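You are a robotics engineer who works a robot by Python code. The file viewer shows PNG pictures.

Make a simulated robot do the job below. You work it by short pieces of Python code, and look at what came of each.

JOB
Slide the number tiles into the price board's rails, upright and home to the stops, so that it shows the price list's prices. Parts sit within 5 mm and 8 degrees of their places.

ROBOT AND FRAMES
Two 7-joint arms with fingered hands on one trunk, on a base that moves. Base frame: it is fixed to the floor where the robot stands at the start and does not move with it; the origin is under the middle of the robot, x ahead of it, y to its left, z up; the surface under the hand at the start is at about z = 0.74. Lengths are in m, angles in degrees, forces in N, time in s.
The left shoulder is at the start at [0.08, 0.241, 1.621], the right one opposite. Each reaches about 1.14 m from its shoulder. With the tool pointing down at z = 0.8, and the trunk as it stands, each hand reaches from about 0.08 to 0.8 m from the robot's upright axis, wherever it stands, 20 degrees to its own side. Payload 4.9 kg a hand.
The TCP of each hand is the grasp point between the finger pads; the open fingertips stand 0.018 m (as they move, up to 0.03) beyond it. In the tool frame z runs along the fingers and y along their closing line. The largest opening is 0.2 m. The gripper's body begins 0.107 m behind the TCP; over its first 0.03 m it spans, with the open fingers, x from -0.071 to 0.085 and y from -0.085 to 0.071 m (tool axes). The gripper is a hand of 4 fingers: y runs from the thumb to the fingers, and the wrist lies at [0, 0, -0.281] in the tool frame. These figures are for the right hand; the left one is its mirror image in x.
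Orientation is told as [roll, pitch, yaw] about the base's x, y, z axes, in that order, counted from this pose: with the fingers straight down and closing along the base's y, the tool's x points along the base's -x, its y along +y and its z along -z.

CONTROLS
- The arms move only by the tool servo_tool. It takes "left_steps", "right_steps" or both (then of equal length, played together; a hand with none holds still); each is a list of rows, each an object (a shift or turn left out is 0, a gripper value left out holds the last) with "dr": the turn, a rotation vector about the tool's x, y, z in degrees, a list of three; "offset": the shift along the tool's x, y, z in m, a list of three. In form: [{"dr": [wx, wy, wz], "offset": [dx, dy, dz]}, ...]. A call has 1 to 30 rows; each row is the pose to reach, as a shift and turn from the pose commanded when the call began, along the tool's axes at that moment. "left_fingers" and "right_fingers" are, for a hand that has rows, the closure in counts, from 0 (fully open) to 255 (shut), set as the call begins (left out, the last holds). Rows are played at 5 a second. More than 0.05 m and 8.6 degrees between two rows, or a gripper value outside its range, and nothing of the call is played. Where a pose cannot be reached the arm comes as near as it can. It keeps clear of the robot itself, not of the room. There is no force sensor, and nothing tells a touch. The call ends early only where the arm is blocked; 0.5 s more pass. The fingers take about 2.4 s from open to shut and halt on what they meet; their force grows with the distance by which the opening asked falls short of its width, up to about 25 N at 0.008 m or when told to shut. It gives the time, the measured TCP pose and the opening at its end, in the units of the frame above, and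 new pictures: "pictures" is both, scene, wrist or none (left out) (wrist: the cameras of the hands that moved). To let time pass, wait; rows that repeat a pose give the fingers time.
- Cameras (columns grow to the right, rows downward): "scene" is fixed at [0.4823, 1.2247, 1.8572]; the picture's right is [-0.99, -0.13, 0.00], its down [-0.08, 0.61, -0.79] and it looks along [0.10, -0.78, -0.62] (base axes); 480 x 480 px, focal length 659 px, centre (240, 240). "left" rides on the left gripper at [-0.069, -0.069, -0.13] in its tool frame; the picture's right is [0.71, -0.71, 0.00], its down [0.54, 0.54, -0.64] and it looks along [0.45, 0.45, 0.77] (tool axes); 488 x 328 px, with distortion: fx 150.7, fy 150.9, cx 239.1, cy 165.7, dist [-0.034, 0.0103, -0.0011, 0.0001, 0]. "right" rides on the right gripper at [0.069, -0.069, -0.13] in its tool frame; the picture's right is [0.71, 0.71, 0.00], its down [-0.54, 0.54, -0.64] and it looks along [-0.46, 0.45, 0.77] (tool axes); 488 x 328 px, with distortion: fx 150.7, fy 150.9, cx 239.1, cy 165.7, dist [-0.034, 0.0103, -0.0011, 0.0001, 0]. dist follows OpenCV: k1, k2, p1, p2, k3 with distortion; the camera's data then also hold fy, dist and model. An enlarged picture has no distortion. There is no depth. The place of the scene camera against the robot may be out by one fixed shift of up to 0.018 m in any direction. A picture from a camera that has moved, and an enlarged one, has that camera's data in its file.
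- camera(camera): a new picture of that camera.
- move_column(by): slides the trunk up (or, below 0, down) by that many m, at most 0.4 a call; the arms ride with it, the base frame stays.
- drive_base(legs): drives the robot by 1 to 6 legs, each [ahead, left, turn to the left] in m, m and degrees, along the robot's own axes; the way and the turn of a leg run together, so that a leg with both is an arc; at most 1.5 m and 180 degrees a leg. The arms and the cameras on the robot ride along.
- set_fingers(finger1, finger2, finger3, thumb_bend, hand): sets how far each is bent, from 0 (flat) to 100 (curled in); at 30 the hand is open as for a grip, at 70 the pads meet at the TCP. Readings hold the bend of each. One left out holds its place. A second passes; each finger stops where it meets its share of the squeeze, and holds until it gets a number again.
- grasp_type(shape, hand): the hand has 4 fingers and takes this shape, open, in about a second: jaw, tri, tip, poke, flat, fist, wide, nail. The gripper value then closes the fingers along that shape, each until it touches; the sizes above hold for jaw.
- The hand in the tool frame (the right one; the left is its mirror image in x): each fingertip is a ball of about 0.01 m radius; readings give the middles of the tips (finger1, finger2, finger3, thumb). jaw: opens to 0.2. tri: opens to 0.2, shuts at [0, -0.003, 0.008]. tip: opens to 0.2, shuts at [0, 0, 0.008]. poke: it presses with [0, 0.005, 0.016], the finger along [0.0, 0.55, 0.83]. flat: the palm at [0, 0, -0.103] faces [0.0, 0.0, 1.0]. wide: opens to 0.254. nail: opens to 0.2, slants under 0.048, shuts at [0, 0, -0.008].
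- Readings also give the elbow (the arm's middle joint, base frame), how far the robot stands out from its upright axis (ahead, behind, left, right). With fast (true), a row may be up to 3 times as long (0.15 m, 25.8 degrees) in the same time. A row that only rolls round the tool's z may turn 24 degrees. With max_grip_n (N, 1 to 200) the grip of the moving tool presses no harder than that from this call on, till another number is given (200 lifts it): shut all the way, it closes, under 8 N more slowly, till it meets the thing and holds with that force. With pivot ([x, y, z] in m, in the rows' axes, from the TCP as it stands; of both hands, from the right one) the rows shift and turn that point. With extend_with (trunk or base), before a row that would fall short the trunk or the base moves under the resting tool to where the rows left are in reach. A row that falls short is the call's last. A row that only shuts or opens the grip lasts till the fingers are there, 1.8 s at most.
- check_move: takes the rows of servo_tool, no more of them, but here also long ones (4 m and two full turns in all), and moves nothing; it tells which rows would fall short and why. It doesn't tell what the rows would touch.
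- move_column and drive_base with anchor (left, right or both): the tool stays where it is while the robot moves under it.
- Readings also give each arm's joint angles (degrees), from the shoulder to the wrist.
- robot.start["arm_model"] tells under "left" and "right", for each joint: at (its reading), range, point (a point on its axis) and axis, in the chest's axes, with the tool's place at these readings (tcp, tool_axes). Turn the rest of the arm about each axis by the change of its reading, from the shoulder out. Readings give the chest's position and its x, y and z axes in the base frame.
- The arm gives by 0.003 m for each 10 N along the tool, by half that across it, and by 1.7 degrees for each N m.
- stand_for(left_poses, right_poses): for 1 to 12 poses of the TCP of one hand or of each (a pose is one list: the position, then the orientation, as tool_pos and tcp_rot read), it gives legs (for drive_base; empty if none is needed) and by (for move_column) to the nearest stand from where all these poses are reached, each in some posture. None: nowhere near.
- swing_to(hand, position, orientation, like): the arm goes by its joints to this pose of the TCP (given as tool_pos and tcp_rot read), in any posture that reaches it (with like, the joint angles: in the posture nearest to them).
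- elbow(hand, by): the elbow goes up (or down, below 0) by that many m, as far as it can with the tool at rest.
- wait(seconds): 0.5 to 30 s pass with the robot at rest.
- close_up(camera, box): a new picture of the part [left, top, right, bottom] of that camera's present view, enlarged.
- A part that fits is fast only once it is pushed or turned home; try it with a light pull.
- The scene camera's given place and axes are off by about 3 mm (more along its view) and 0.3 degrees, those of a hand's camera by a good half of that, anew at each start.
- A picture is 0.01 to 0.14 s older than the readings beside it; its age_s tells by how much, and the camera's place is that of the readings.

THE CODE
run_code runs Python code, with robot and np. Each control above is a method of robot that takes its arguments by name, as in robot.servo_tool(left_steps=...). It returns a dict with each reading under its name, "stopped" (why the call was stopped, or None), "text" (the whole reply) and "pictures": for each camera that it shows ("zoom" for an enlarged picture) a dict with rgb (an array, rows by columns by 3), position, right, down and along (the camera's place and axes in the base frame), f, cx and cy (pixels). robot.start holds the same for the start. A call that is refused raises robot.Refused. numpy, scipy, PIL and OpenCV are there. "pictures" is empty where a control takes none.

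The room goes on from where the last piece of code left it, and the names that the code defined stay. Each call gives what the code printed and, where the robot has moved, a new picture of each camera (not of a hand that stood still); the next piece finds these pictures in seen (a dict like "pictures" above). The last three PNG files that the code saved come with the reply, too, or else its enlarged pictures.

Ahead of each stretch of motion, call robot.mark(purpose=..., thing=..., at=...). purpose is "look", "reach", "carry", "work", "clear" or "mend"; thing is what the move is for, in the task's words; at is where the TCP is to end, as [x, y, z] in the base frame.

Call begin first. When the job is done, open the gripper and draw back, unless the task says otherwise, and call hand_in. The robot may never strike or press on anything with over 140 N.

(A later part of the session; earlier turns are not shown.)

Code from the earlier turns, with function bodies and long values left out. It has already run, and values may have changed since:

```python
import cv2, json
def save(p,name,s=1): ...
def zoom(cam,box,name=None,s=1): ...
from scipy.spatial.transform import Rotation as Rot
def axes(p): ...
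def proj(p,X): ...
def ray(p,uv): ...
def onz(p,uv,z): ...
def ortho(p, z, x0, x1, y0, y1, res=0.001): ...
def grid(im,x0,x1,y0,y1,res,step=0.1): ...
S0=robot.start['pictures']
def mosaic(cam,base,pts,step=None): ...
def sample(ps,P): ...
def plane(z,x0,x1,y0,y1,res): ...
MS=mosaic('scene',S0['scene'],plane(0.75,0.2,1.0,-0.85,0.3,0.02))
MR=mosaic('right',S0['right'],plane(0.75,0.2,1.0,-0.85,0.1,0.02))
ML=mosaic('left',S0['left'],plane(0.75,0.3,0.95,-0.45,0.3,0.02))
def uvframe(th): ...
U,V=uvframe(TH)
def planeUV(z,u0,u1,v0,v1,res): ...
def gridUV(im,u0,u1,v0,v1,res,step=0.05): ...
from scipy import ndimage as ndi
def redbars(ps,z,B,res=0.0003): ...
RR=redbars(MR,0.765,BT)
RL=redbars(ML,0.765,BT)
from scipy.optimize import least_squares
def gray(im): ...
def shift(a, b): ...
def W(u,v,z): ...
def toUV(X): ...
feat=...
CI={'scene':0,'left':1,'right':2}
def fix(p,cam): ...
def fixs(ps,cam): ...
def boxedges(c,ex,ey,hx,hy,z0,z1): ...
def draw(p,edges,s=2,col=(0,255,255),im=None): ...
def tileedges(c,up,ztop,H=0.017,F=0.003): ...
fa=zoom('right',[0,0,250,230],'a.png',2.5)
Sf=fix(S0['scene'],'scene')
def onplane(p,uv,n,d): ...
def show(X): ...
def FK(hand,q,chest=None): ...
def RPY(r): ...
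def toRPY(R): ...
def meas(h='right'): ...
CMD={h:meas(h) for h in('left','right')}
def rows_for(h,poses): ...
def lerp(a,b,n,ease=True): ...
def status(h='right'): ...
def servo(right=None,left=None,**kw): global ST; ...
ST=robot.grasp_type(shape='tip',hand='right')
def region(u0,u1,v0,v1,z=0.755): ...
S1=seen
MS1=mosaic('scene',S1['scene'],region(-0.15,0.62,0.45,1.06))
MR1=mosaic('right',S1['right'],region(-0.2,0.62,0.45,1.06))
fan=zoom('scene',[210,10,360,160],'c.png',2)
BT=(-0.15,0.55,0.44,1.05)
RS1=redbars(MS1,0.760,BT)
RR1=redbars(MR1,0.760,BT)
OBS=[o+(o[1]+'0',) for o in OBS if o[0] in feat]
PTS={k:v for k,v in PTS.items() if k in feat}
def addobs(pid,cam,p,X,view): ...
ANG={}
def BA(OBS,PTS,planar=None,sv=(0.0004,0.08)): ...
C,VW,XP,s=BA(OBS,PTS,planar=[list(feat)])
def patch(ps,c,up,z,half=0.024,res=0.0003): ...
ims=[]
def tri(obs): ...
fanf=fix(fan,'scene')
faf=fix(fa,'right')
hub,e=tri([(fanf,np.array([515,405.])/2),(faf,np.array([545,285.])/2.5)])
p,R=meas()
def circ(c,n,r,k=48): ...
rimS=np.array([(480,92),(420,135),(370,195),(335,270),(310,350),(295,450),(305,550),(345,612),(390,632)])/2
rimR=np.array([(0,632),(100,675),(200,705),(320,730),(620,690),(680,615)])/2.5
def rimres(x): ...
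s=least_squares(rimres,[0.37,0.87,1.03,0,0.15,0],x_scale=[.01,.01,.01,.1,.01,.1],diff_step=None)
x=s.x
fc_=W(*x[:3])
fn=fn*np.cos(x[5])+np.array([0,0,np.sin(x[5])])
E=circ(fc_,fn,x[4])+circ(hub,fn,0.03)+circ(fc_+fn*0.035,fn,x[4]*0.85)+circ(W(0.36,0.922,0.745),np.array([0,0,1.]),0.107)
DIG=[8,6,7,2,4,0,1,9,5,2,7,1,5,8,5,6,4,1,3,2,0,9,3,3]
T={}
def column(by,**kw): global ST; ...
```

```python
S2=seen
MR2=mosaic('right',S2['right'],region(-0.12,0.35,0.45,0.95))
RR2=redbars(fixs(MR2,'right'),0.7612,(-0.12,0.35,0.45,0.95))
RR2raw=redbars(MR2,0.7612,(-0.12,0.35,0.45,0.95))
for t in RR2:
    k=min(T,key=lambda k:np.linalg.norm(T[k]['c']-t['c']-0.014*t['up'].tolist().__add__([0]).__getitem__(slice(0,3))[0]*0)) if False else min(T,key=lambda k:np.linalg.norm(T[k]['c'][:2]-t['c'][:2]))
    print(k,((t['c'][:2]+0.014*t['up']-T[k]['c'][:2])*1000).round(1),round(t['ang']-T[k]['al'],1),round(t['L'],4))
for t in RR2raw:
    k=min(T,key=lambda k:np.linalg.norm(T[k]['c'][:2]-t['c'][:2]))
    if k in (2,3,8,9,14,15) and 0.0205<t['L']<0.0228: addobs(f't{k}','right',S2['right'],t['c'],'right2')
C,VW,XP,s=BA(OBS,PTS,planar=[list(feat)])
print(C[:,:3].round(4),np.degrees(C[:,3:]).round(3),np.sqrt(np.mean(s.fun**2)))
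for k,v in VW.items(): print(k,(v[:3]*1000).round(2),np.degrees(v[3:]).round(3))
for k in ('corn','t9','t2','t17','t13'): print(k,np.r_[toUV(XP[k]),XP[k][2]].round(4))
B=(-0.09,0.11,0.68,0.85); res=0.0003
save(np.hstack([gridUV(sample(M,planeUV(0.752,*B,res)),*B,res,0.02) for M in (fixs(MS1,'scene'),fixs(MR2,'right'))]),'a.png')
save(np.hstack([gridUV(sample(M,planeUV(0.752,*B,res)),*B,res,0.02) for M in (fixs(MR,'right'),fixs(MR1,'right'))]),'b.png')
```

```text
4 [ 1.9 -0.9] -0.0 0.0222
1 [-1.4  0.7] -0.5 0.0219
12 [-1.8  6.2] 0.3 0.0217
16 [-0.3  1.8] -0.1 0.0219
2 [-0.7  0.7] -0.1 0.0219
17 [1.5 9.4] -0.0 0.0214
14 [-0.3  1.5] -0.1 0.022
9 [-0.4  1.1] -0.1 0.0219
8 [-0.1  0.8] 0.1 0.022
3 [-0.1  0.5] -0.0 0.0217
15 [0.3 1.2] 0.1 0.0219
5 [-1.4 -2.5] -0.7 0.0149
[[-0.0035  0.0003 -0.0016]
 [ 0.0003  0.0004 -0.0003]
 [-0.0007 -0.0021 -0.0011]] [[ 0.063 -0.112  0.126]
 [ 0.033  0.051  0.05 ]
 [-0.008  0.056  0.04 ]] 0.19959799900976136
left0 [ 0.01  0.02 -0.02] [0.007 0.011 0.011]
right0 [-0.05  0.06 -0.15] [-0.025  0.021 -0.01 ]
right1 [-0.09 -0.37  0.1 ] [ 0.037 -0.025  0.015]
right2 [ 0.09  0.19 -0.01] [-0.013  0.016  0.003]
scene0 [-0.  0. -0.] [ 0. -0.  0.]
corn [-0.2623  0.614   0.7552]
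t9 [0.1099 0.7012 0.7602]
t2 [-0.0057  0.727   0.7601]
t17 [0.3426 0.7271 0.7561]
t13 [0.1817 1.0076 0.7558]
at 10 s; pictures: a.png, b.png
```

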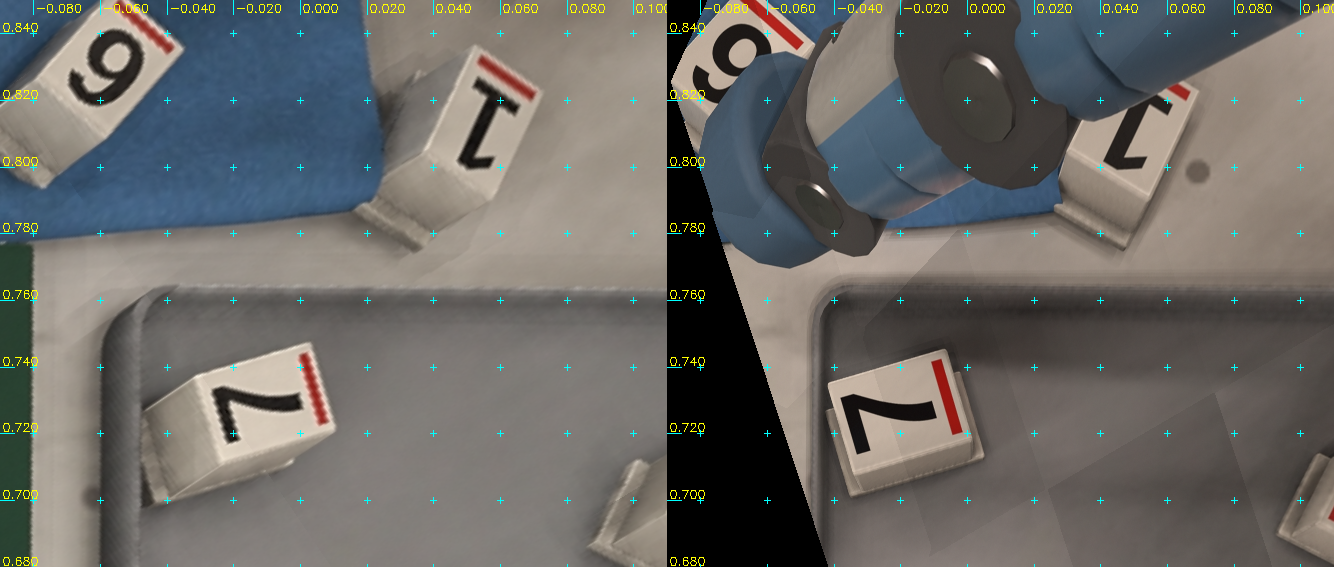

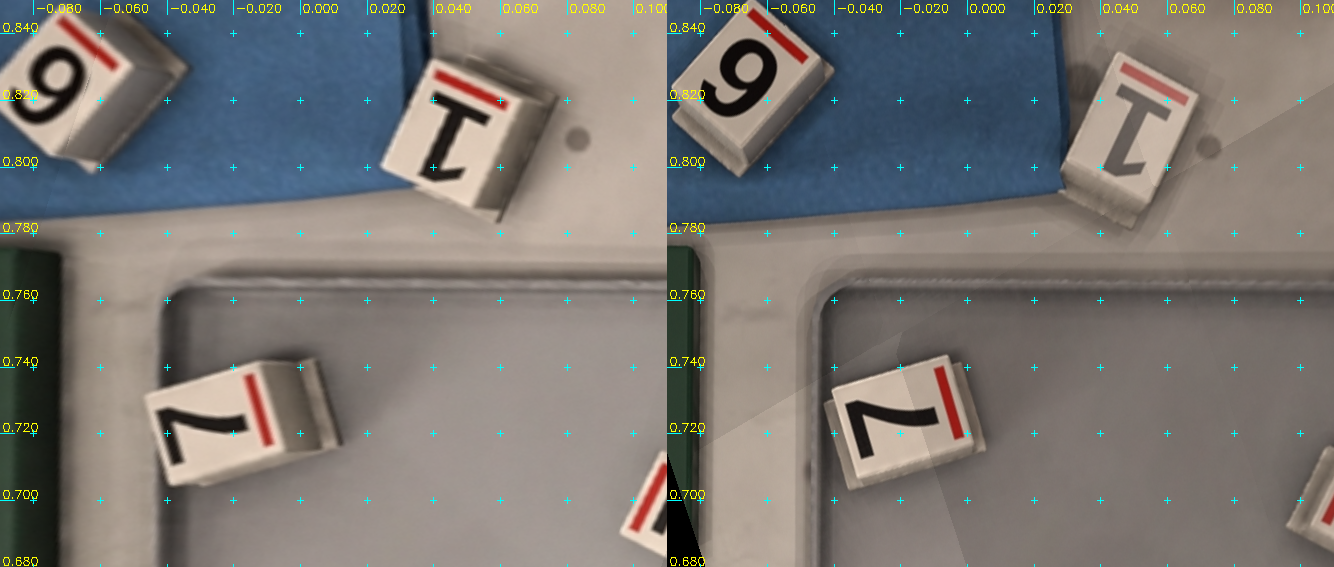

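```python
def upv(al): return np.array([np.cos(np.radians(al)),np.sin(np.radians(al)),0])
for i in T:
    if f't{i}' in XP: T[i]['c']=XP[f't{i}']+0.014*upv(T[i]['al'])
def cnt(w): return int(round(255*(1-w/0.2)))
t=T[9]; ps=t['al']
hov=(np.r_[t['c'][:2],0.783],RPY([0,0,ps]))
servo(right=lerp(CMD['right'],hov,9),right_fingers=cnt(0.040),max_grip_n=6)
print(ST['right_fingertips'],ST['right_bend'])
a=zoom('right',[190,110,290,180],'a.png',2.5)
uv=proj(Sf,hov[0]+[0,0,0.05]); b=zoom('scene',[int(uv[0]-45),int(uv[1]-50),int(uv[0]+45),int(uv[1]+40)],'b.png',2)
```

```text
t=12.2 right uvz [0.1221 0.6942 0.7842] rot [0.2, -0.2, -143.5] err mm [-0.4  0.6  1.2] deg [-0.28  0.04  0.37] w 0.0689 q [70.9, 17.5, -60.7, 103.5, 16.1, -111.3, 48.3] chest z 1.3732 stopped None
[[0.1468, -0.0005, -0.0126], [-0.0001, 0.0388, 0.009], [-0.1458, -0.0003, -0.0134], [0.0006, -0.0518, 0.0093]] [0.0, 58.0, 0.0, 53.0]
at 13 s; pictures: scene, right, a.png, b.png
```

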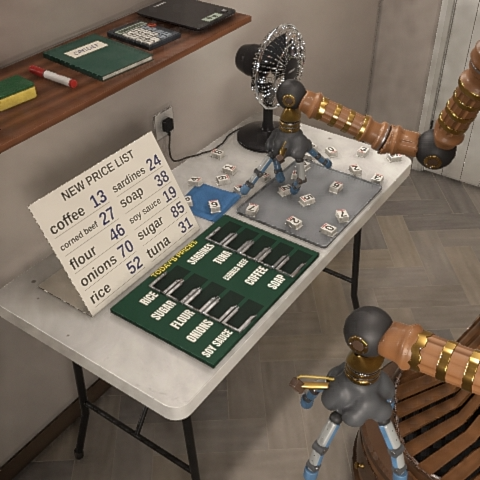

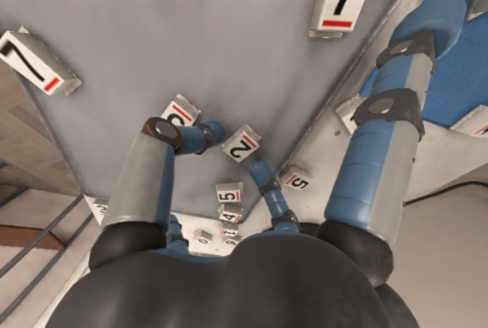

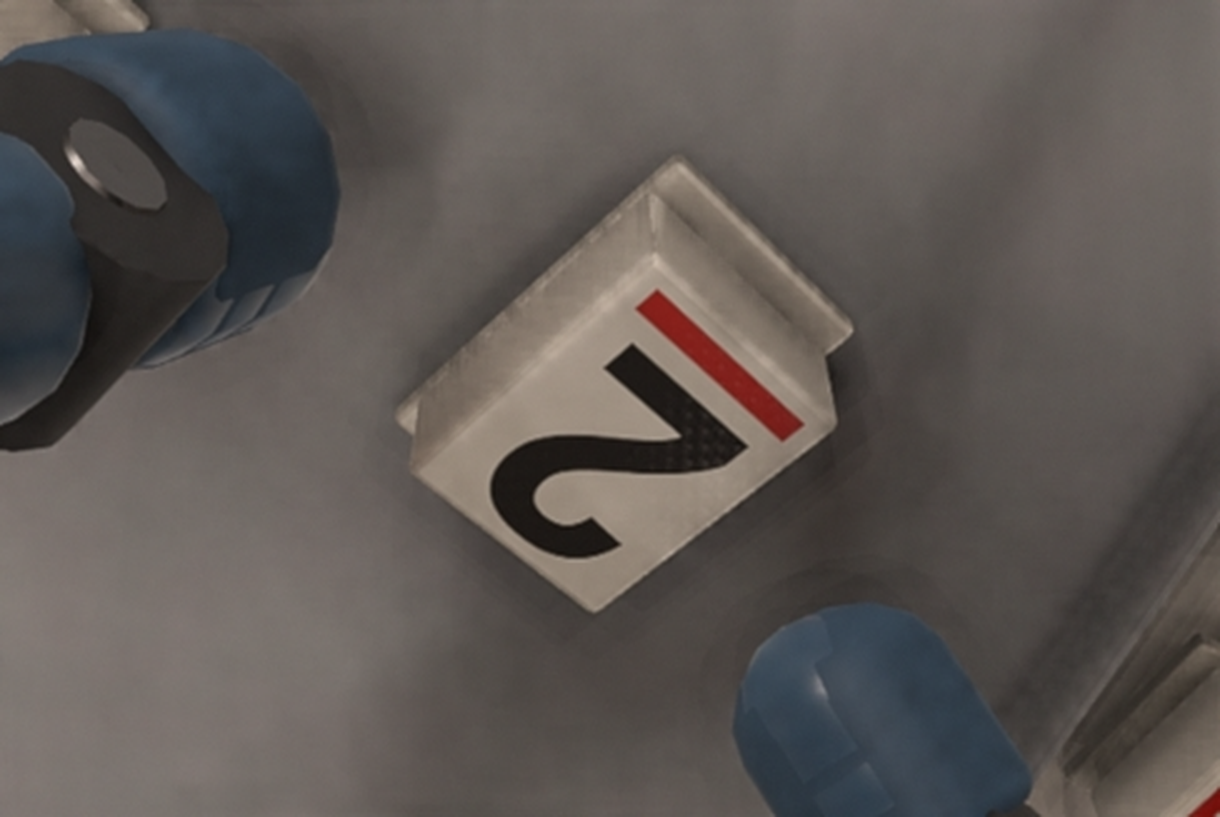

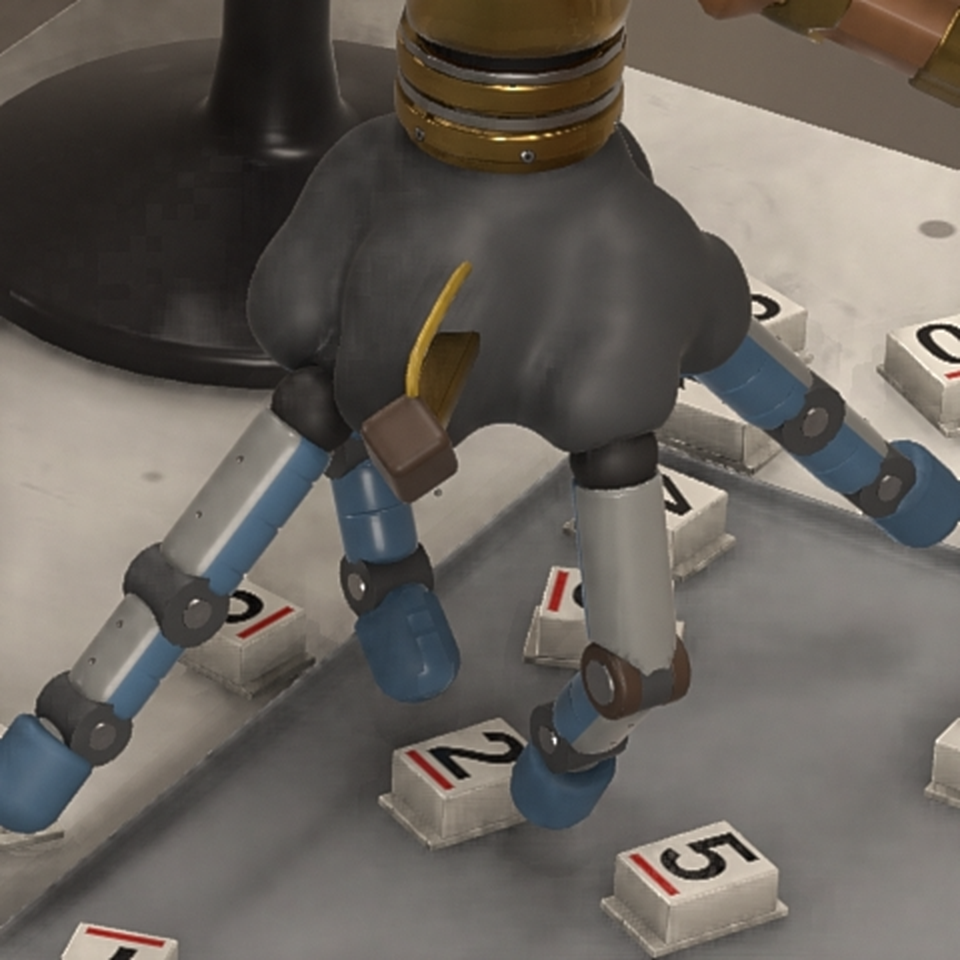

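```python
r=robot.camera(camera='right'); print(r['text'])
a=zoom('right',[190,110,290,180],'a.png',2.5)
b=zoom('scene',[int(uv[0]-30),int(uv[1]-20),int(uv[0]+30),int(uv[1]+40)],'b.png',2)
```

```text
taken
at 13 s; pictures: a.png, b.png
```

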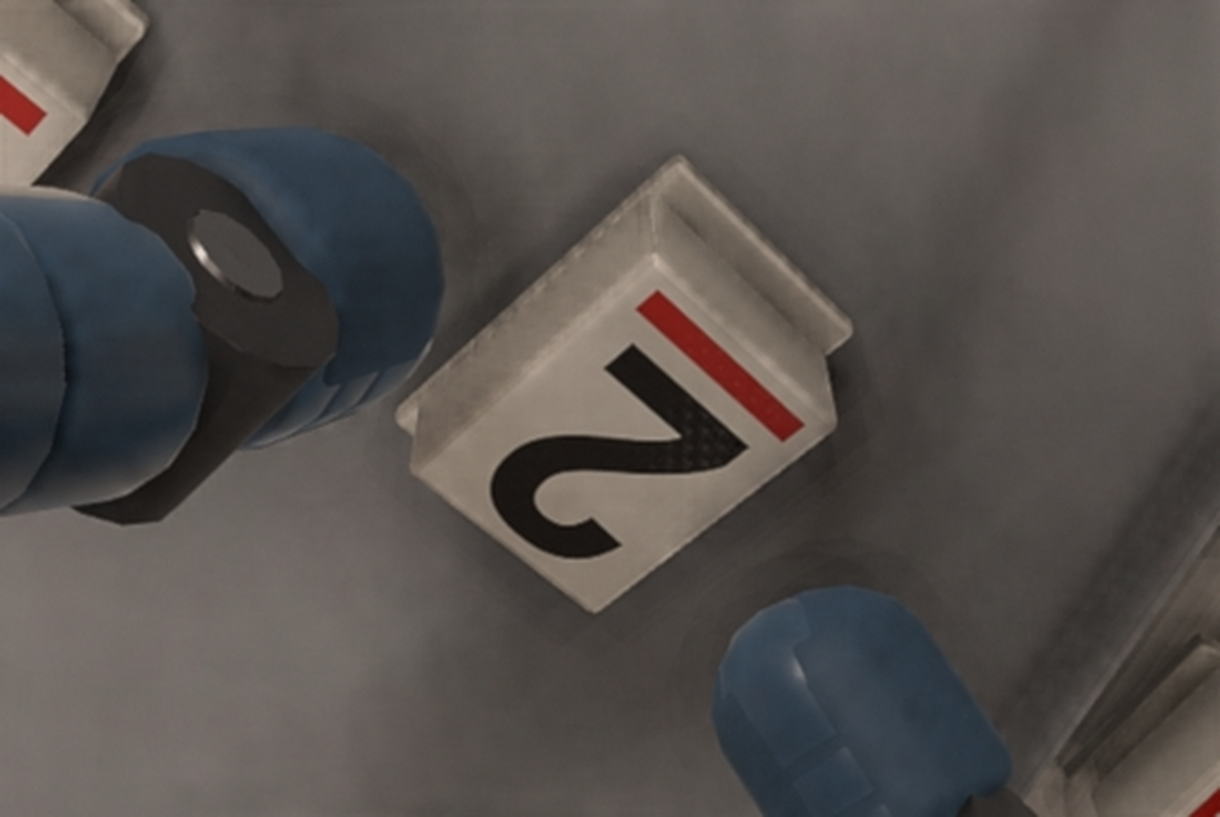

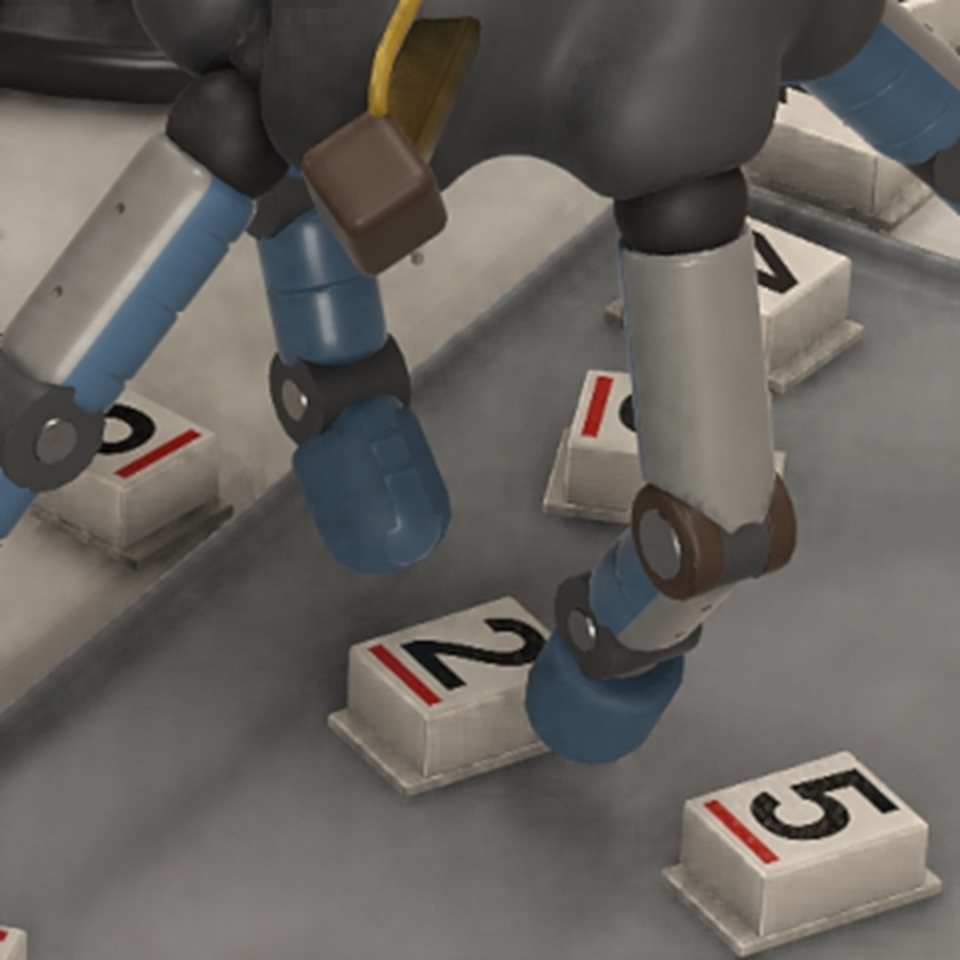

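```python
def sync(h='right'): CMD[h]=(meas(h)[0],CMD[h][1])
sync()
g=(np.r_[t['c'][:2],0.7645],RPY([0,0,ps]))
servo(right=lerp(CMD['right'],g,3),max_grip_n=8)
print(ST['right_fingertips'],ST['right_bend'])
servo(right=[g],right_fingers=255)
print(ST['right_fingertips'],ST['right_bend'])
a=zoom('right',[190,110,290,180],'a.png',2.5)
b=zoom('scene',[int(uv[0]-30),int(uv[1]-20),int(uv[0]+30),int(uv[1]+40)],'b.png',2)
```

```text
t=13.7 right uvz [0.1218 0.6937 0.7635] rot [0.2, -0.2, -143.5] err mm [-0.7  1.  -1. ] deg [-0.28  0.04  0.37] w 0.0402 q [72.1, 16.8, -61.9, 101.6, 15.4, -108.9, 47.7] chest z 1.3712 stopped None
[[0.1443, 0.0002, -0.0112], [0.0002, 0.0304, 0.0075], [-0.1446, -0.0002, -0.0114], [0.0001, -0.0299, 0.0085]] [0.0, 62.0, 0.0, 62.0]
t=15.2 right uvz [0.1217 0.6935 0.7635] rot [0.2, -0.2, -143.5] err mm [-0.8  1.2 -1. ] deg [-0.28  0.04  0.37] w 0.0256 q [72.1, 16.8, -62.0, 101.7, 15.4, -108.9, 47.7] chest z 1.3712 stopped None
[[0.1331, 0.0007, -0.0035], [-0.0002, 0.0222, 0.0066], [-0.1342, -0.0001, -0.0032], [-0.0001, -0.0209, 0.008]] [13.0, 65.0, 13.0, 65.0]
at 15 s; pictures: scene, right, a.png, b.png
```

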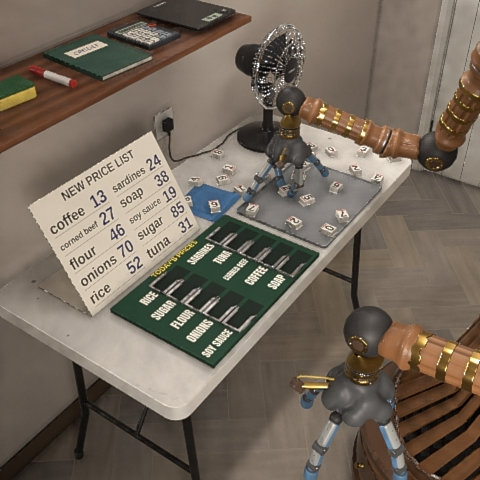

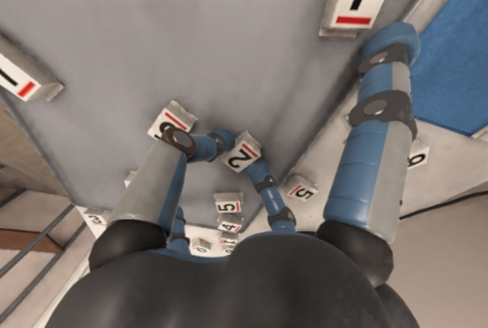

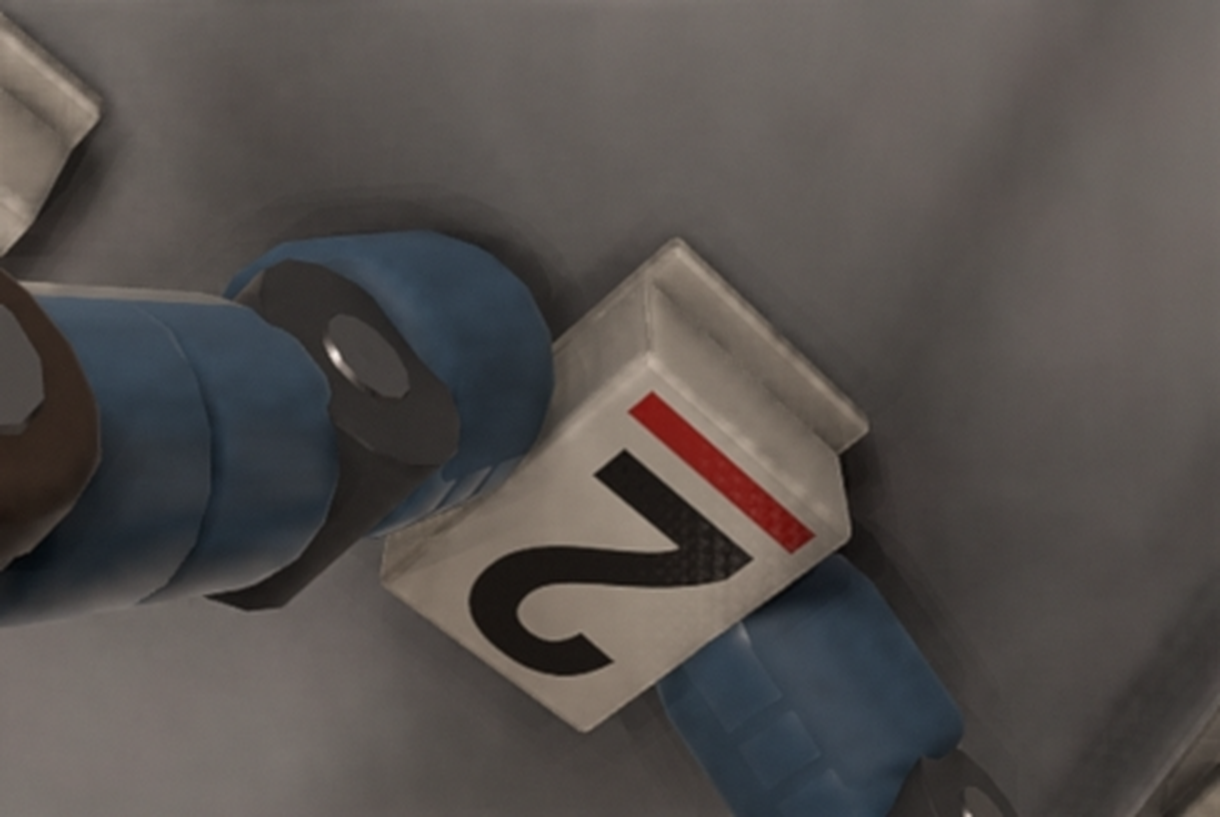

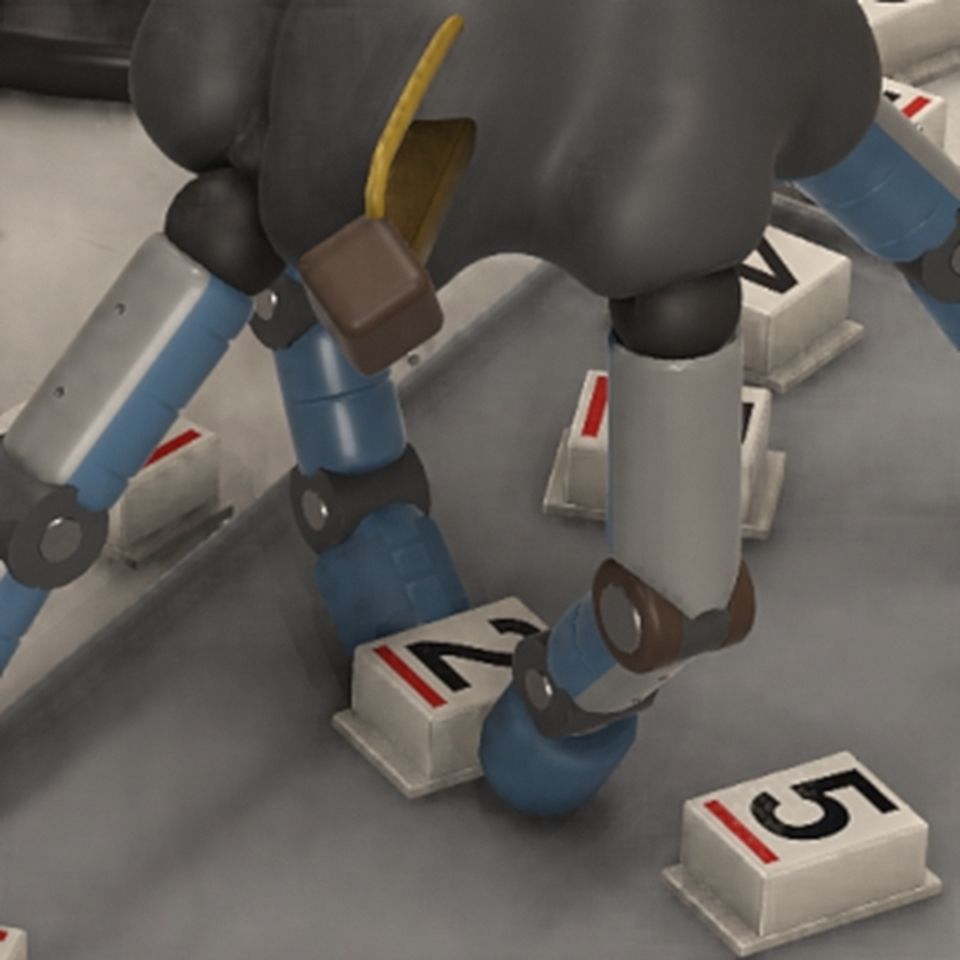

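```python
ZB=0.7552; ZR=0.7612
def edges1d(prof,x):
    g=np.gradient(ndi.gaussian_filter1d(prof,1.0)); return g
def peak(g,x,x0,w,sign):
    m=np.abs(x-x0)<w; gg=np.clip(sign*g[m],0,None); k=np.argmax(gg); sel=(gg>0.4*gg[k])&(np.abs(x[m]-x[m][k])<0.0012)
    return float((gg[sel]*x[m][sel]).sum()/gg[sel].sum()),float(gg[k])
def railmeas(M,us,vc):
    res=0.0001; B=(us-0.01,us+0.05,vc-0.03,vc+0.03); im=gray(sample(M,planeUV(ZR,*B,res)))
    v=B[3]-(np.arange(im.shape[0])+0.5)*res; u=B[0]+(np.arange(im.shape[1])+0.5)*res
    pv=im[:,(u>us+0.012)&(u<us+0.045)].mean(1); g=edges1d(pv,v)
    hi,a=peak(g,v,vc+0.0187,0.003,-1); lo,b=peak(g,v,vc-0.0187,0.003,1)
    pu=im[np.abs(v-vc)<0.012].mean(0); st,c=peak(edges1d(pu,u),u,us,0.003,-1)
    return st,(hi+lo)/2,hi-lo,min(a,b,c)
MSf,MLf=fixs(MS,'scene'),fixs(ML,'left')
res_={}
for col,us in (('L',-0.4425),('R',-0.2085)):
    for r in range(5):
        vc=(0.7256 if col=='L' else 0.7236)-0.0563*r
        m=railmeas(MSf,us-0.0004*r+0.001,vc); res_[col,r]=m
        try: m2=railmeas(MLf,us-0.0004*r+0.001,vc)
        except Exception: m2=[0]
        print(col,r,np.round(m,4),np.round(m2,4))
```

```text
L 0 [-0.4393  0.7244  0.0371 10.6088] [-0.4398  0.7242  0.0373 11.144 ]
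L 1 [-0.4398  0.6684  0.0372  9.6088] [-0.4402  0.6681  0.0373 18.0383]
L 2 [-0.4402  0.6124  0.0373 11.893 ] [-0.4406  0.6121  0.0373 22.7112]
L 3 [-0.4406  0.5565  0.0373 14.6974] [-0.4411  0.556   0.0375 18.1889]
L 4 [-0.441   0.5004  0.0373 16.0183] [-0.4416  0.4999  0.0374 19.3643]
code24:7: RuntimeWarning: invalid value encountered in scalar divide
  return float((gg[sel]*x[m][sel]).sum()/gg[sel].sum()),float(gg[k])
R 0 [-0.2072  0.7226  0.0372 11.2097] [nan nan nan  0.]
R 1 [-0.2076  0.6666  0.0372 11.2543] [-0.2081     nan     nan  0.    ]
R 2 [-0.208   0.6106  0.0371 10.856 ] [-0.2086  0.6103  0.0374 26.0523]
R 3 [-0.2084  0.5546  0.0371 10.5146] [-0.209   0.5542  0.0374 27.4293]
R 4 [-0.2088  0.4986  0.0371 10.3687] [-0.2094  0.4982  0.0376 23.1201]
at 15 s; pictures: none, as the robot has not moved
```

```python
BANG=-27.42; BV=upv(BANG); BU=np.array([BV[1],-BV[0],0]); EZ=np.array([0,0,1.])
O_L0=W(-0.4395,0.7243,0)
def slot(col,row,s,z=0.0,dv=0.0): return O_L0+BU*(s+(0.232 if col=='R' else 0))-BV*(0.056*row-dv)+EZ*z
print(show(slot('R',4,0)),show(slot('L',4,0)))
bf=fix(b,'scene'); p,R=meas()
for nm,q in (('base',(678,305)),('k1',(668,610)),('k2',(580,690)),('tip',(548,765))):
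    X=onplane(bf,np.array(q)/2,R[:,0],np.dot(p,R[:,0])); print('th',nm,(R.T@(X-p)).round(3))
def sd_box(P,c,ax,h):
    q=np.abs((P-c)@ax)-h; return np.linalg.norm(np.maximum(q,0),axis=-1)+np.minimum(q.max(-1),0)
def sd_cyl(P,c,n,r,h):
    d=P-c; a=d@n; q=np.stack([np.linalg.norm(d-a[...,None]*n,axis=-1)-r,np.abs(a)-h],-1)
    return np.linalg.norm(np.maximum(q,0),axis=-1)+np.minimum(q.max(-1),0)
AX=np.stack([U,V,EZ],1); BAX=np.stack([BU,BV,EZ],1)
def bx(u0,u1,v0,v1,z0,z1): return ('b',W((u0+u1)/2,(v0+v1)/2,(z0+z1)/2),AX,np.array([u1-u0,v1-v0,z1-z0])/2)
ENV={'table':bx(-0.73,0.513,0.46,1.065,0.70,0.74),'board':('b',slot('L',2,0.1195,0.7476,0.011),BAX,np.array([0.234,0.154,0.0076])),
 'tray':bx(-0.047,0.307,0.470,0.767,0.74,0.744),'rimL':bx(-0.0475,-0.043,0.47,0.767,0.74,0.7505),'rimR':bx(0.3025,0.307,0.47,0.767,0.74,0.7505),
 'rimF':bx(-0.047,0.307,0.469,0.474,0.74,0.7505),'rimB':bx(-0.047,0.307,0.762,0.767,0.74,0.7505),'cloth':bx(-0.118,0.028,0.784,0.94,0.74,0.7455),
 'wall':bx(-1,1,1.08,1.2,0,2),'shelf':bx(-0.9,0.27,0.86,1.1,1.17,1.3),'cardfoot':bx(-0.585,-0.165,0.80,0.99,0.74,0.744),
 'fanbase':('c',W(0.372,0.928,0.748),EZ,0.108,0.009),'fanbase2':('c',W(0.372,0.928,0.755),EZ,0.08,0.013),'knob':('c',W(0.385,0.87,0.77),EZ,0.037,0.03),
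 'pole':('c',W(0.375,0.94,0.87),EZ,0.025,0.13),'cage':('c',W(0.375,0.888,1.0),V,0.136,0.043),'motor':('c',W(0.375,0.97,1.0),V,0.055,0.06),
 'cord':bx(0.13,0.30,1.022,1.045,0.74,0.748)}
cd=np.sin(np.radians(29))*V+np.cos(np.radians(29))*EZ
ENV['card']=('b',W(-0.376,0.803,0.742)+cd*0.152,np.stack([U,cd,np.cross(U,cd)],1),np.array([0.21,0.153,0.003]))
for col in 'LR':
    for r in range(5):
        for sg in(-1,1):
            ENV[f'lip{col}{r}{sg}']=('b',slot(col,r,0.0265,0.758,sg*0.0221),BAX,np.array([0.0285,0.0035,0.0032]))
            ENV[f'wall{col}{r}{sg}']=('b',slot(col,r,0.059,0.7572,sg*0.024),BAX,np.array([0.0065,0.0016,0.002]))
        ENV[f'stop{col}{r}']=('b',slot(col,r,-0.002,0.758),BAX,np.array([0.002,0.0255,0.0032]))
def envall(skip=()):
    E=dict(ENV)
    for k,t in T.items():
        if k in skip: continue
        up=upv(t['al']); ax=np.stack([np.array([up[1],-up[0],0]),up,EZ],1)
        E[f'T{k}']=('b',t['c']-EZ*0.008,ax,np.array([0.0133,0.0178,0.008])); E[f'F{k}']=('b',t['c']-EZ*0.0147,ax,np.array([0.014,0.0215,0.0013]))
    return E
def seg(a,b,r,n): return [list(np.array(a)+(np.array(b)-np.array(a))*s)+[r] for s in np.linspace(0,1,n)]
def handsph(w,idle=(0.144,-0.011),idle3=None,hold=None):
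    G={}; y=w/2+0.01
    for nm,sg in(('f2',1),('th',-1)):
        k2=(0,sg*(y+0.012),-0.014); k1=(0,sg*(0.058+0.35*y),-0.046)
        G[nm+'tip']=[[0,sg*y,0.008,0.01]]
        G[nm]=seg((0,sg*(y+0.006),-0.004),k2,0.0115,2)+seg(k2,k1,0.012,4)+seg(k1,(0,sg*0.056,-0.11),0.013,5)
    for nm,sg,i in(('f1',1,idle),('f3',-1,idle3 or idle)):
        G[nm]=[[sg*i[0],0,i[1],0.0105]]+seg((sg*(i[0]-0.008),0,i[1]-0.01),(sg*0.057,0,-0.112),0.0125,9)
    G['body']=[[0,0,-0.135,0.052],[0.048,0,-0.13,0.026],[-0.048,0,-0.13,0.026],[0,0.048,-0.13,0.026],[0,-0.048,-0.13,0.026],[0,0,-0.19,0.04],[0,0,-0.23,0.04],[0,0,-0.281,0.052]]
    G['cam']=[[0.072,-0.072,-0.137,0.02],[0.055,-0.055,-0.15,0.015]]
    if hold is not None:
        hx,hy=(0.0175,0.010) if hold=='W' else (0.010,0.0175)
        G['held']=[[a*hx,b*hy,0.0155,0.004] for a in(-1,0,1) for b in(-1,0,1)]
    return {k:np.array(v) for k,v in G.items()}
def clear(poses,G,E,top=5,ignore=()):
    out={}
    for gn,S in G.items():
        P=np.array([p+S[:,:3]@R.T for p,R in poses])
        for en,e in E.items():
            if (gn,en) in ignore: continue
            d=(sd_box(P,*e[1:]) if e[0]=='b' else sd_cyl(P,*e[1:]))-S[:,3]
            i=int(np.argmin(d.min(1))); out[gn,en]=(float(d.min()),i)
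    L=sorted(out.items(),key=lambda kv:kv[1][0])[:top]
    return [(f'{a}/{b}',round(d*1000,1),i) for (a,b),(d,i) in L]
def ss(x): x=np.clip(x,0,1); return x*x*(3-2*x)
def trap(x,a=0.25):
    x=np.clip(x,0,1); v=1/(1-a)
    return np.where(x<a,v*x*x/(2*a),np.where(x>1-a,1-v*(1-x)**2/(2*a),v*(x-a/2)))
def arc(a,b,zc,dyaw,via=None,lead=1.3,tail=0.8,vmax=0.047,rmax=8.4,N=None):
    """lift, travel with a turn dyaw about z, come down"""
    Rz=Rot.from_euler('z',dyaw,degrees=True).as_matrix(); rest=Rot.from_matrix(b[1]@(Rz@a[1]).T).as_rotvec()
    def xy(s):
        if via is None: return a[0]+(b[0]-a[0])*s
        c=2*np.asarray(via)-0.5*(a[0]+b[0]); return (1-s)**2*a[0]+2*s*(1-s)*c+s*s*b[0]
    for n in ([N] if N else range(4,61)):
        out=[]
        for i in range(1,n+1):
            s=float(trap((i-lead)/(n-lead-tail),0.18)); p=xy(s).copy()
            up=float(np.sin(min(i/3.2,1)*np.pi/2)); dn=float(np.sin(min((n-i)/3.5,1)*np.pi/2)**2)
            p[2]=zc-(zc-a[0][2])*(1-up)-(zc-b[0][2])*(1-dn)
            out.append((p,Rot.from_rotvec(rest*s).as_matrix()@Rot.from_euler('z',dyaw*s,degrees=True).as_matrix()@a[1]))
        L=[a]+out
        dm=max(np.linalg.norm(x[0]-y[0]) for x,y in zip(L,L[1:])); rm=max(np.degrees(Rot.from_matrix(x[1]@y[1].T).magnitude()) for x,y in zip(L,L[1:]))
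        if dm<=vmax and rm<=rmax: break
    return out
def dense(a,poses,k=3):
    out=[]
    for x,y in zip([a]+poses,poses): out+=lerp(x,y,k,False)
    return out
sync()
goal=(slot('R',2,0.083,ZB+0.0195+0.007),RPY([0,0,BANG]))
path=arc(CMD['right'],goal,0.805,BANG-ps)
print(len(path),clear(dense(CMD['right'],path)[2:],handsph(0.026,(0.133,-0.0035),hold='W'),envall([9])))
print(robot.check_move(right_steps=rows_for('right',path))['text'])
```

```text
[-0.209  0.499  0.   ] [-0.441  0.5    0.   ]
th base [ 0.    -0.06  -0.107]
th k1 [ 0.    -0.062 -0.044]
th k2 [ 0.    -0.036 -0.011]
th tip [ 0.    -0.027  0.011]
20 [('held/board', 7.0, 57), ('held/wallR21', 7.4, 57), ('held/wallR2-1', 7.4, 57), ('f2tip/board', 8.5, 57), ('thtip/board', 8.5, 57)]
every row is in reach
right fingertips at the last pose, as now bent (base frame): [[0.482, -0.104, 0.786], [0.611, -0.147, 0.775], [0.72, -0.228, 0.786], [0.591, -0.185, 0.774]]
at 15 s; pictures: scene
```

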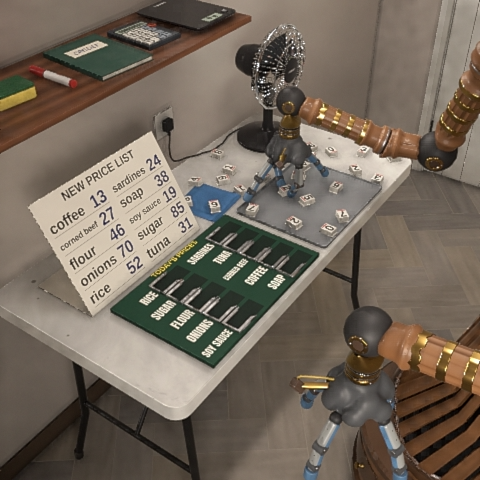

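```python
robot.mark(purpose='carry',thing='number tile 2 to the corned beef rail',at=[float(v) for v in slot('R',2,0.083,ZB+0.0195)])
servo(right=path)
print(ST['right_fingertips'],ST['right_bend'])
def wristzoom(box=(190,110,290,180)): return fix(zoom('right',list(box)),'right')
def scenezoom(X,h=30):
    uv=proj(Sf,X); return fix(zoom('scene',[int(uv[0]-h),int(uv[1]-h),int(uv[0]+h),int(uv[1]+h)]),'scene')
def railedges(col,r):
    E=[]
    for sg in(-1,1):
        pts=[slot(col,r,0,ZR,sg*0.01865),slot(col,r,0.0515,ZR,sg*0.01865),slot(col,r,0.058,ZR,sg*0.0255),slot(col,r,0,ZR,sg*0.0255)]
        E+=list(zip(pts[:-1],pts[1:]))
    E.append((slot(col,r,0,ZR,-0.01865),slot(col,r,0,ZR,0.01865))); return E
def tileedges(c,al,H=0.016,F=0.0025):
    up=upv(al); ex=np.array([up[1],-up[0]])
    return boxedges(c,ex,up,0.01325,0.01775,c[2]-H+F,c[2])[4:]+boxedges(c,ex,up,0.014,0.0215,c[2]-H,c[2]-H+F)[4:8]
a=wristzoom((180,110,320,210)); b=scenezoom(goal[0])
p,R=meas(); E=railedges('R',2)+railedges('R',1)+railedges('R',3)+tileedges(p-EZ*0.0033,BANG)
save(draw(a,E,2.5),'a.png'); save(draw(b,E),'b.png')
```

```text
t=19.7 right uvz [-0.1244  0.6106  0.781 ] rot [-0.1, -0.1, -27.3] err mm [ 0.1 -1.1 -0.7] deg [-0.13 -0.04  0.12] w 0.0254 q [51.8, 35.2, -85.4, 101.9, 35.9, -102.3, -21.3] chest z 1.372 stopped None
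[[0.1168, 0.0001, 0.0059], [-0.0002, 0.0222, 0.0066], [-0.1175, 0.0004, 0.0062], [-0.0001, -0.0209, 0.008]] [25.0, 65.0, 25.0, 65.0]
at 20 s; pictures: scene, right, a.png, b.png
```

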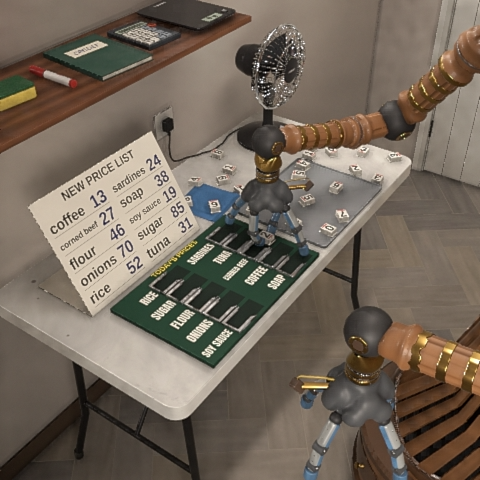

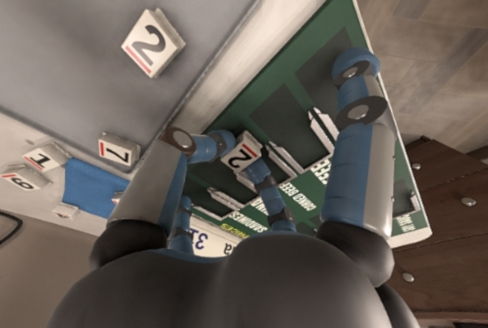

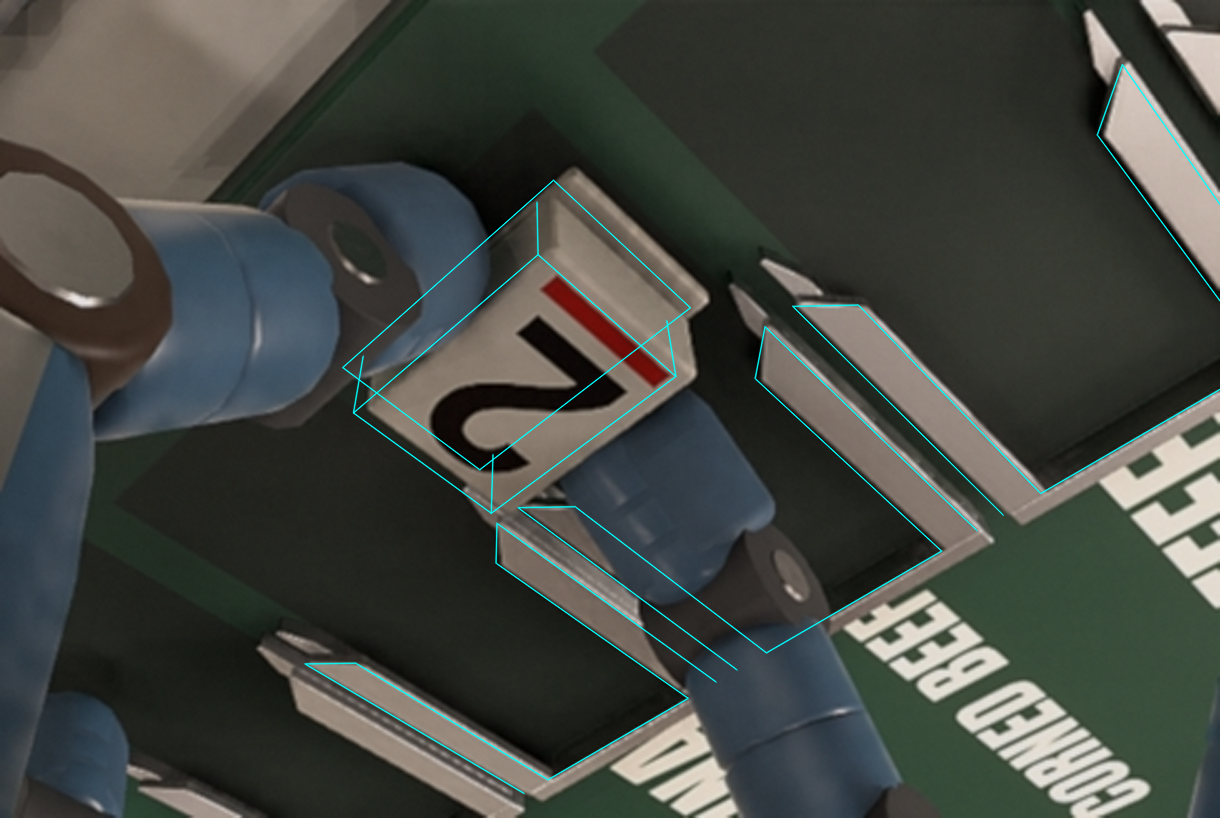

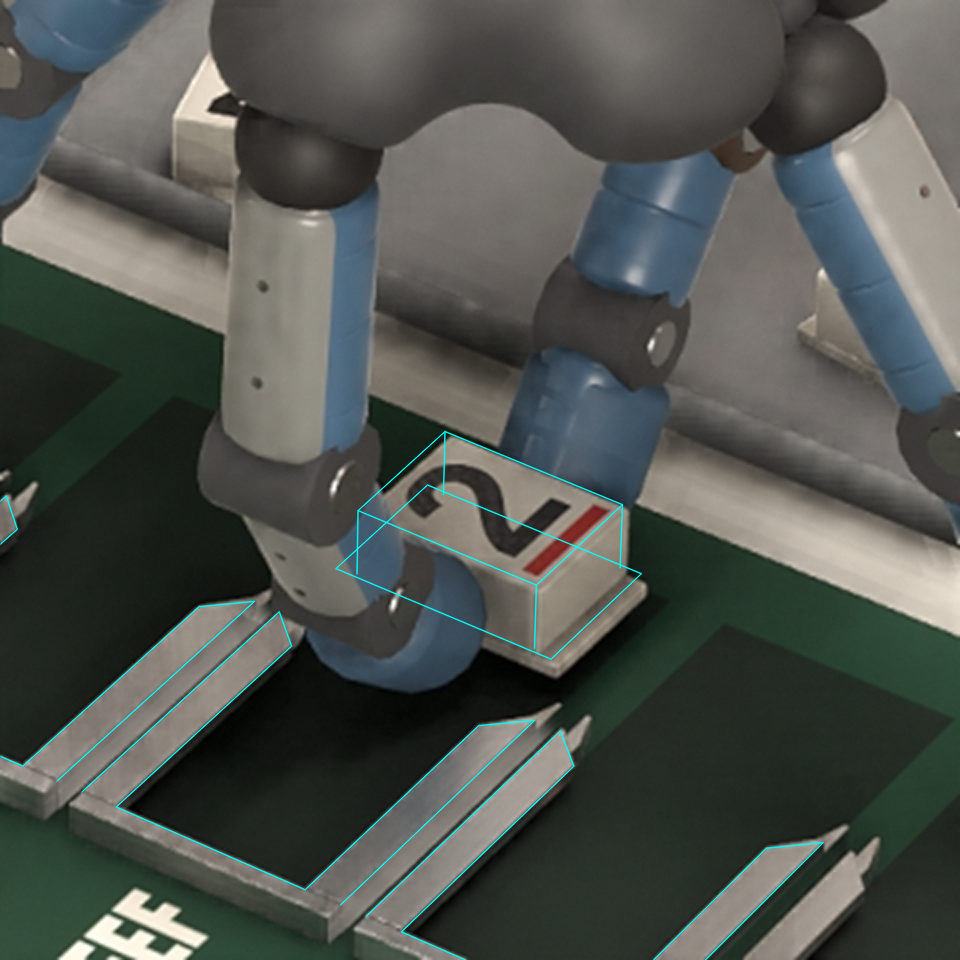

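```python
def findbar(p,c,z,half=0.03,res=0.00015):
    u,v=toUV(c); B=(u-half,u+half,v-half,v+half); P=planeUV(z,*B,res); im=sample([p],P).astype(np.float32)
    r,g,b=im[...,0],im[...,1],im[...,2]; red=(r-0.5*(g+b))/(r+20)
    m=(red>0.27)&(r>50)&(np.abs(g-b)<18); lab,n=ndi.label(m); best=None
    for i in range(1,n+1):
        ys,xs=np.nonzero(lab==i)
        if len(ys)*res*res<20e-6: continue
        pts=P[ys,xs][:,:2]; cc=pts.mean(0); w,vec=np.linalg.eigh(np.cov(pts.T)); L,Wd=np.sqrt(12*w[1]),np.sqrt(12*w[0])
        if Wd>0.008: continue
        d=np.linalg.norm(cc-c[:2])
        if best is None or d<best['d']: best=dict(c=np.r_[cc,z],n=vec[:,0],L=L,W=Wd,d=d)
    return best
def tilepose(c,al,views,ztri=True):
    """measure a tile expected at top centre c, angle al; returns centre, angle"""
    bar=c-0.014*upv(al); fs=[(p,findbar(p,bar,c[2])) for p in views]; fs=[(p,f) for p,f in fs if f and f['L']>0.0195 and f['d']<0.015]
    if not fs: return None
    z=c[2]; info=''
    if len(fs)>1 and ztri:
        X,e=tri([(p,proj(p,f['c'])) for p,f in fs]); z=X[2]; info=f'z {z:.4f} res {e}'
    out=[]
    for p,f in fs:
        X=onz(p,proj(p,f['c']),z); n=f['n']*np.sign(np.dot(f['n'],upv(al)[:2])); a=al+((np.degrees(np.arctan2(n[1],n[0]))-al+180)%360-180)
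        out.append((X+0.014*upv(a),a,f['L']))
    print('  tile',[(((o[0]-c)@BAX*1000).round(1).tolist(),round(o[1]-al,1),round(o[2]*1000,1)) for o in out],info)
    return np.mean([o[0] for o in out],0),float(np.mean([o[1] for o in out]))
def onboard(X,col,row): d=(X-slot(col,row,0))@BAX; return d
p,R=meas(); tc,ta=tilepose(p-EZ*0.0033,BANG,[a,b]); print(onboard(tc,'R',2),ta-BANG)
```

```text
tile [([-1.1, -2.2, 0.8], np.float64(-0.1), np.float64(22.2)), ([-1.0, -1.8, 0.8], np.float64(-0.6), np.float64(21.8))] z 0.7785 res [np.float64(0.6), np.float64(0.6)]
[ 0.08289176 -0.00141005  0.77853825] -0.3566261935039279
at 20 s; pictures: none, as the robot has not moved
```

```python
sync(); p=CMD['right'][0]; d=onboard(tc,'R',2)
Rw=RPY([0,0,BANG])
put=(p-BV*d[1]+EZ*(ZB+0.016-d[2]),Rw)
servo(right=lerp(CMD['right'],put,2))
robot.mark(purpose='work',thing='slide number tile 2 into the corned beef rail',at=[float(v) for v in slot('R',2,0.039,ZB+0.020)])
s0=(put[0]+EZ*0.0012,Rw); s1=(slot('R',2,0.0395,put[0][2]+0.0015),Rw)
servo(right=[put,s0]+lerp(s0,s1,6),right_fingers=cnt(0.033))
print(ST['right_fingertips'],ST['right_bend'])
a=wristzoom((180,110,320,210)); b=scenezoom(s1[0])
exp=slot('R',2,0.043,ZB+0.016); r=tilepose(exp,BANG,[a,b])
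E=railedges('R',2)
save(draw(a,E,2.5),'a.png'); save(draw(b,E),'b.png')
```

```text
t=20.4 right uvz [-0.1243  0.612   0.7752] rot [-0.1, 0.0, -27.2] err mm [-0.1 -0.1  1.5] deg [-0.09  0.05  0.22] w 0.0256 q [51.8, 35.0, -85.6, 101.1, 35.6, -101.5, -21.7] chest z 1.372 stopped None
t=23.1 right uvz [-0.1694  0.6098  0.7778] rot [-0.1, -0.1, -27.2] err mm [-0.2  0.7  2.6] deg [-0.13 -0.04  0.22] w 0.0331 q [43.1, 36.8, -81.9, 97.0, 36.9, -100.4, -18.2] chest z 1.3716 stopped None
[[0.1459, -0.0003, -0.0131], [-0.0006, 0.0263, 0.0084], [-0.1442, -0.0003, -0.0116], [0.0001, -0.0259, 0.0085]] [0.0, 63.0, 0.0, 63.0]
  tile [([-2.6, -0.2, 1.4], np.float64(-0.8), np.float64(22.1)), ([-2.6, -0.6, 1.4], np.float64(-0.8), np.float64(22.0))] z 0.7726 res [np.float64(0.6), np.float64(0.6)]
at 23 s; pictures: scene, right, a.png, b.png
```

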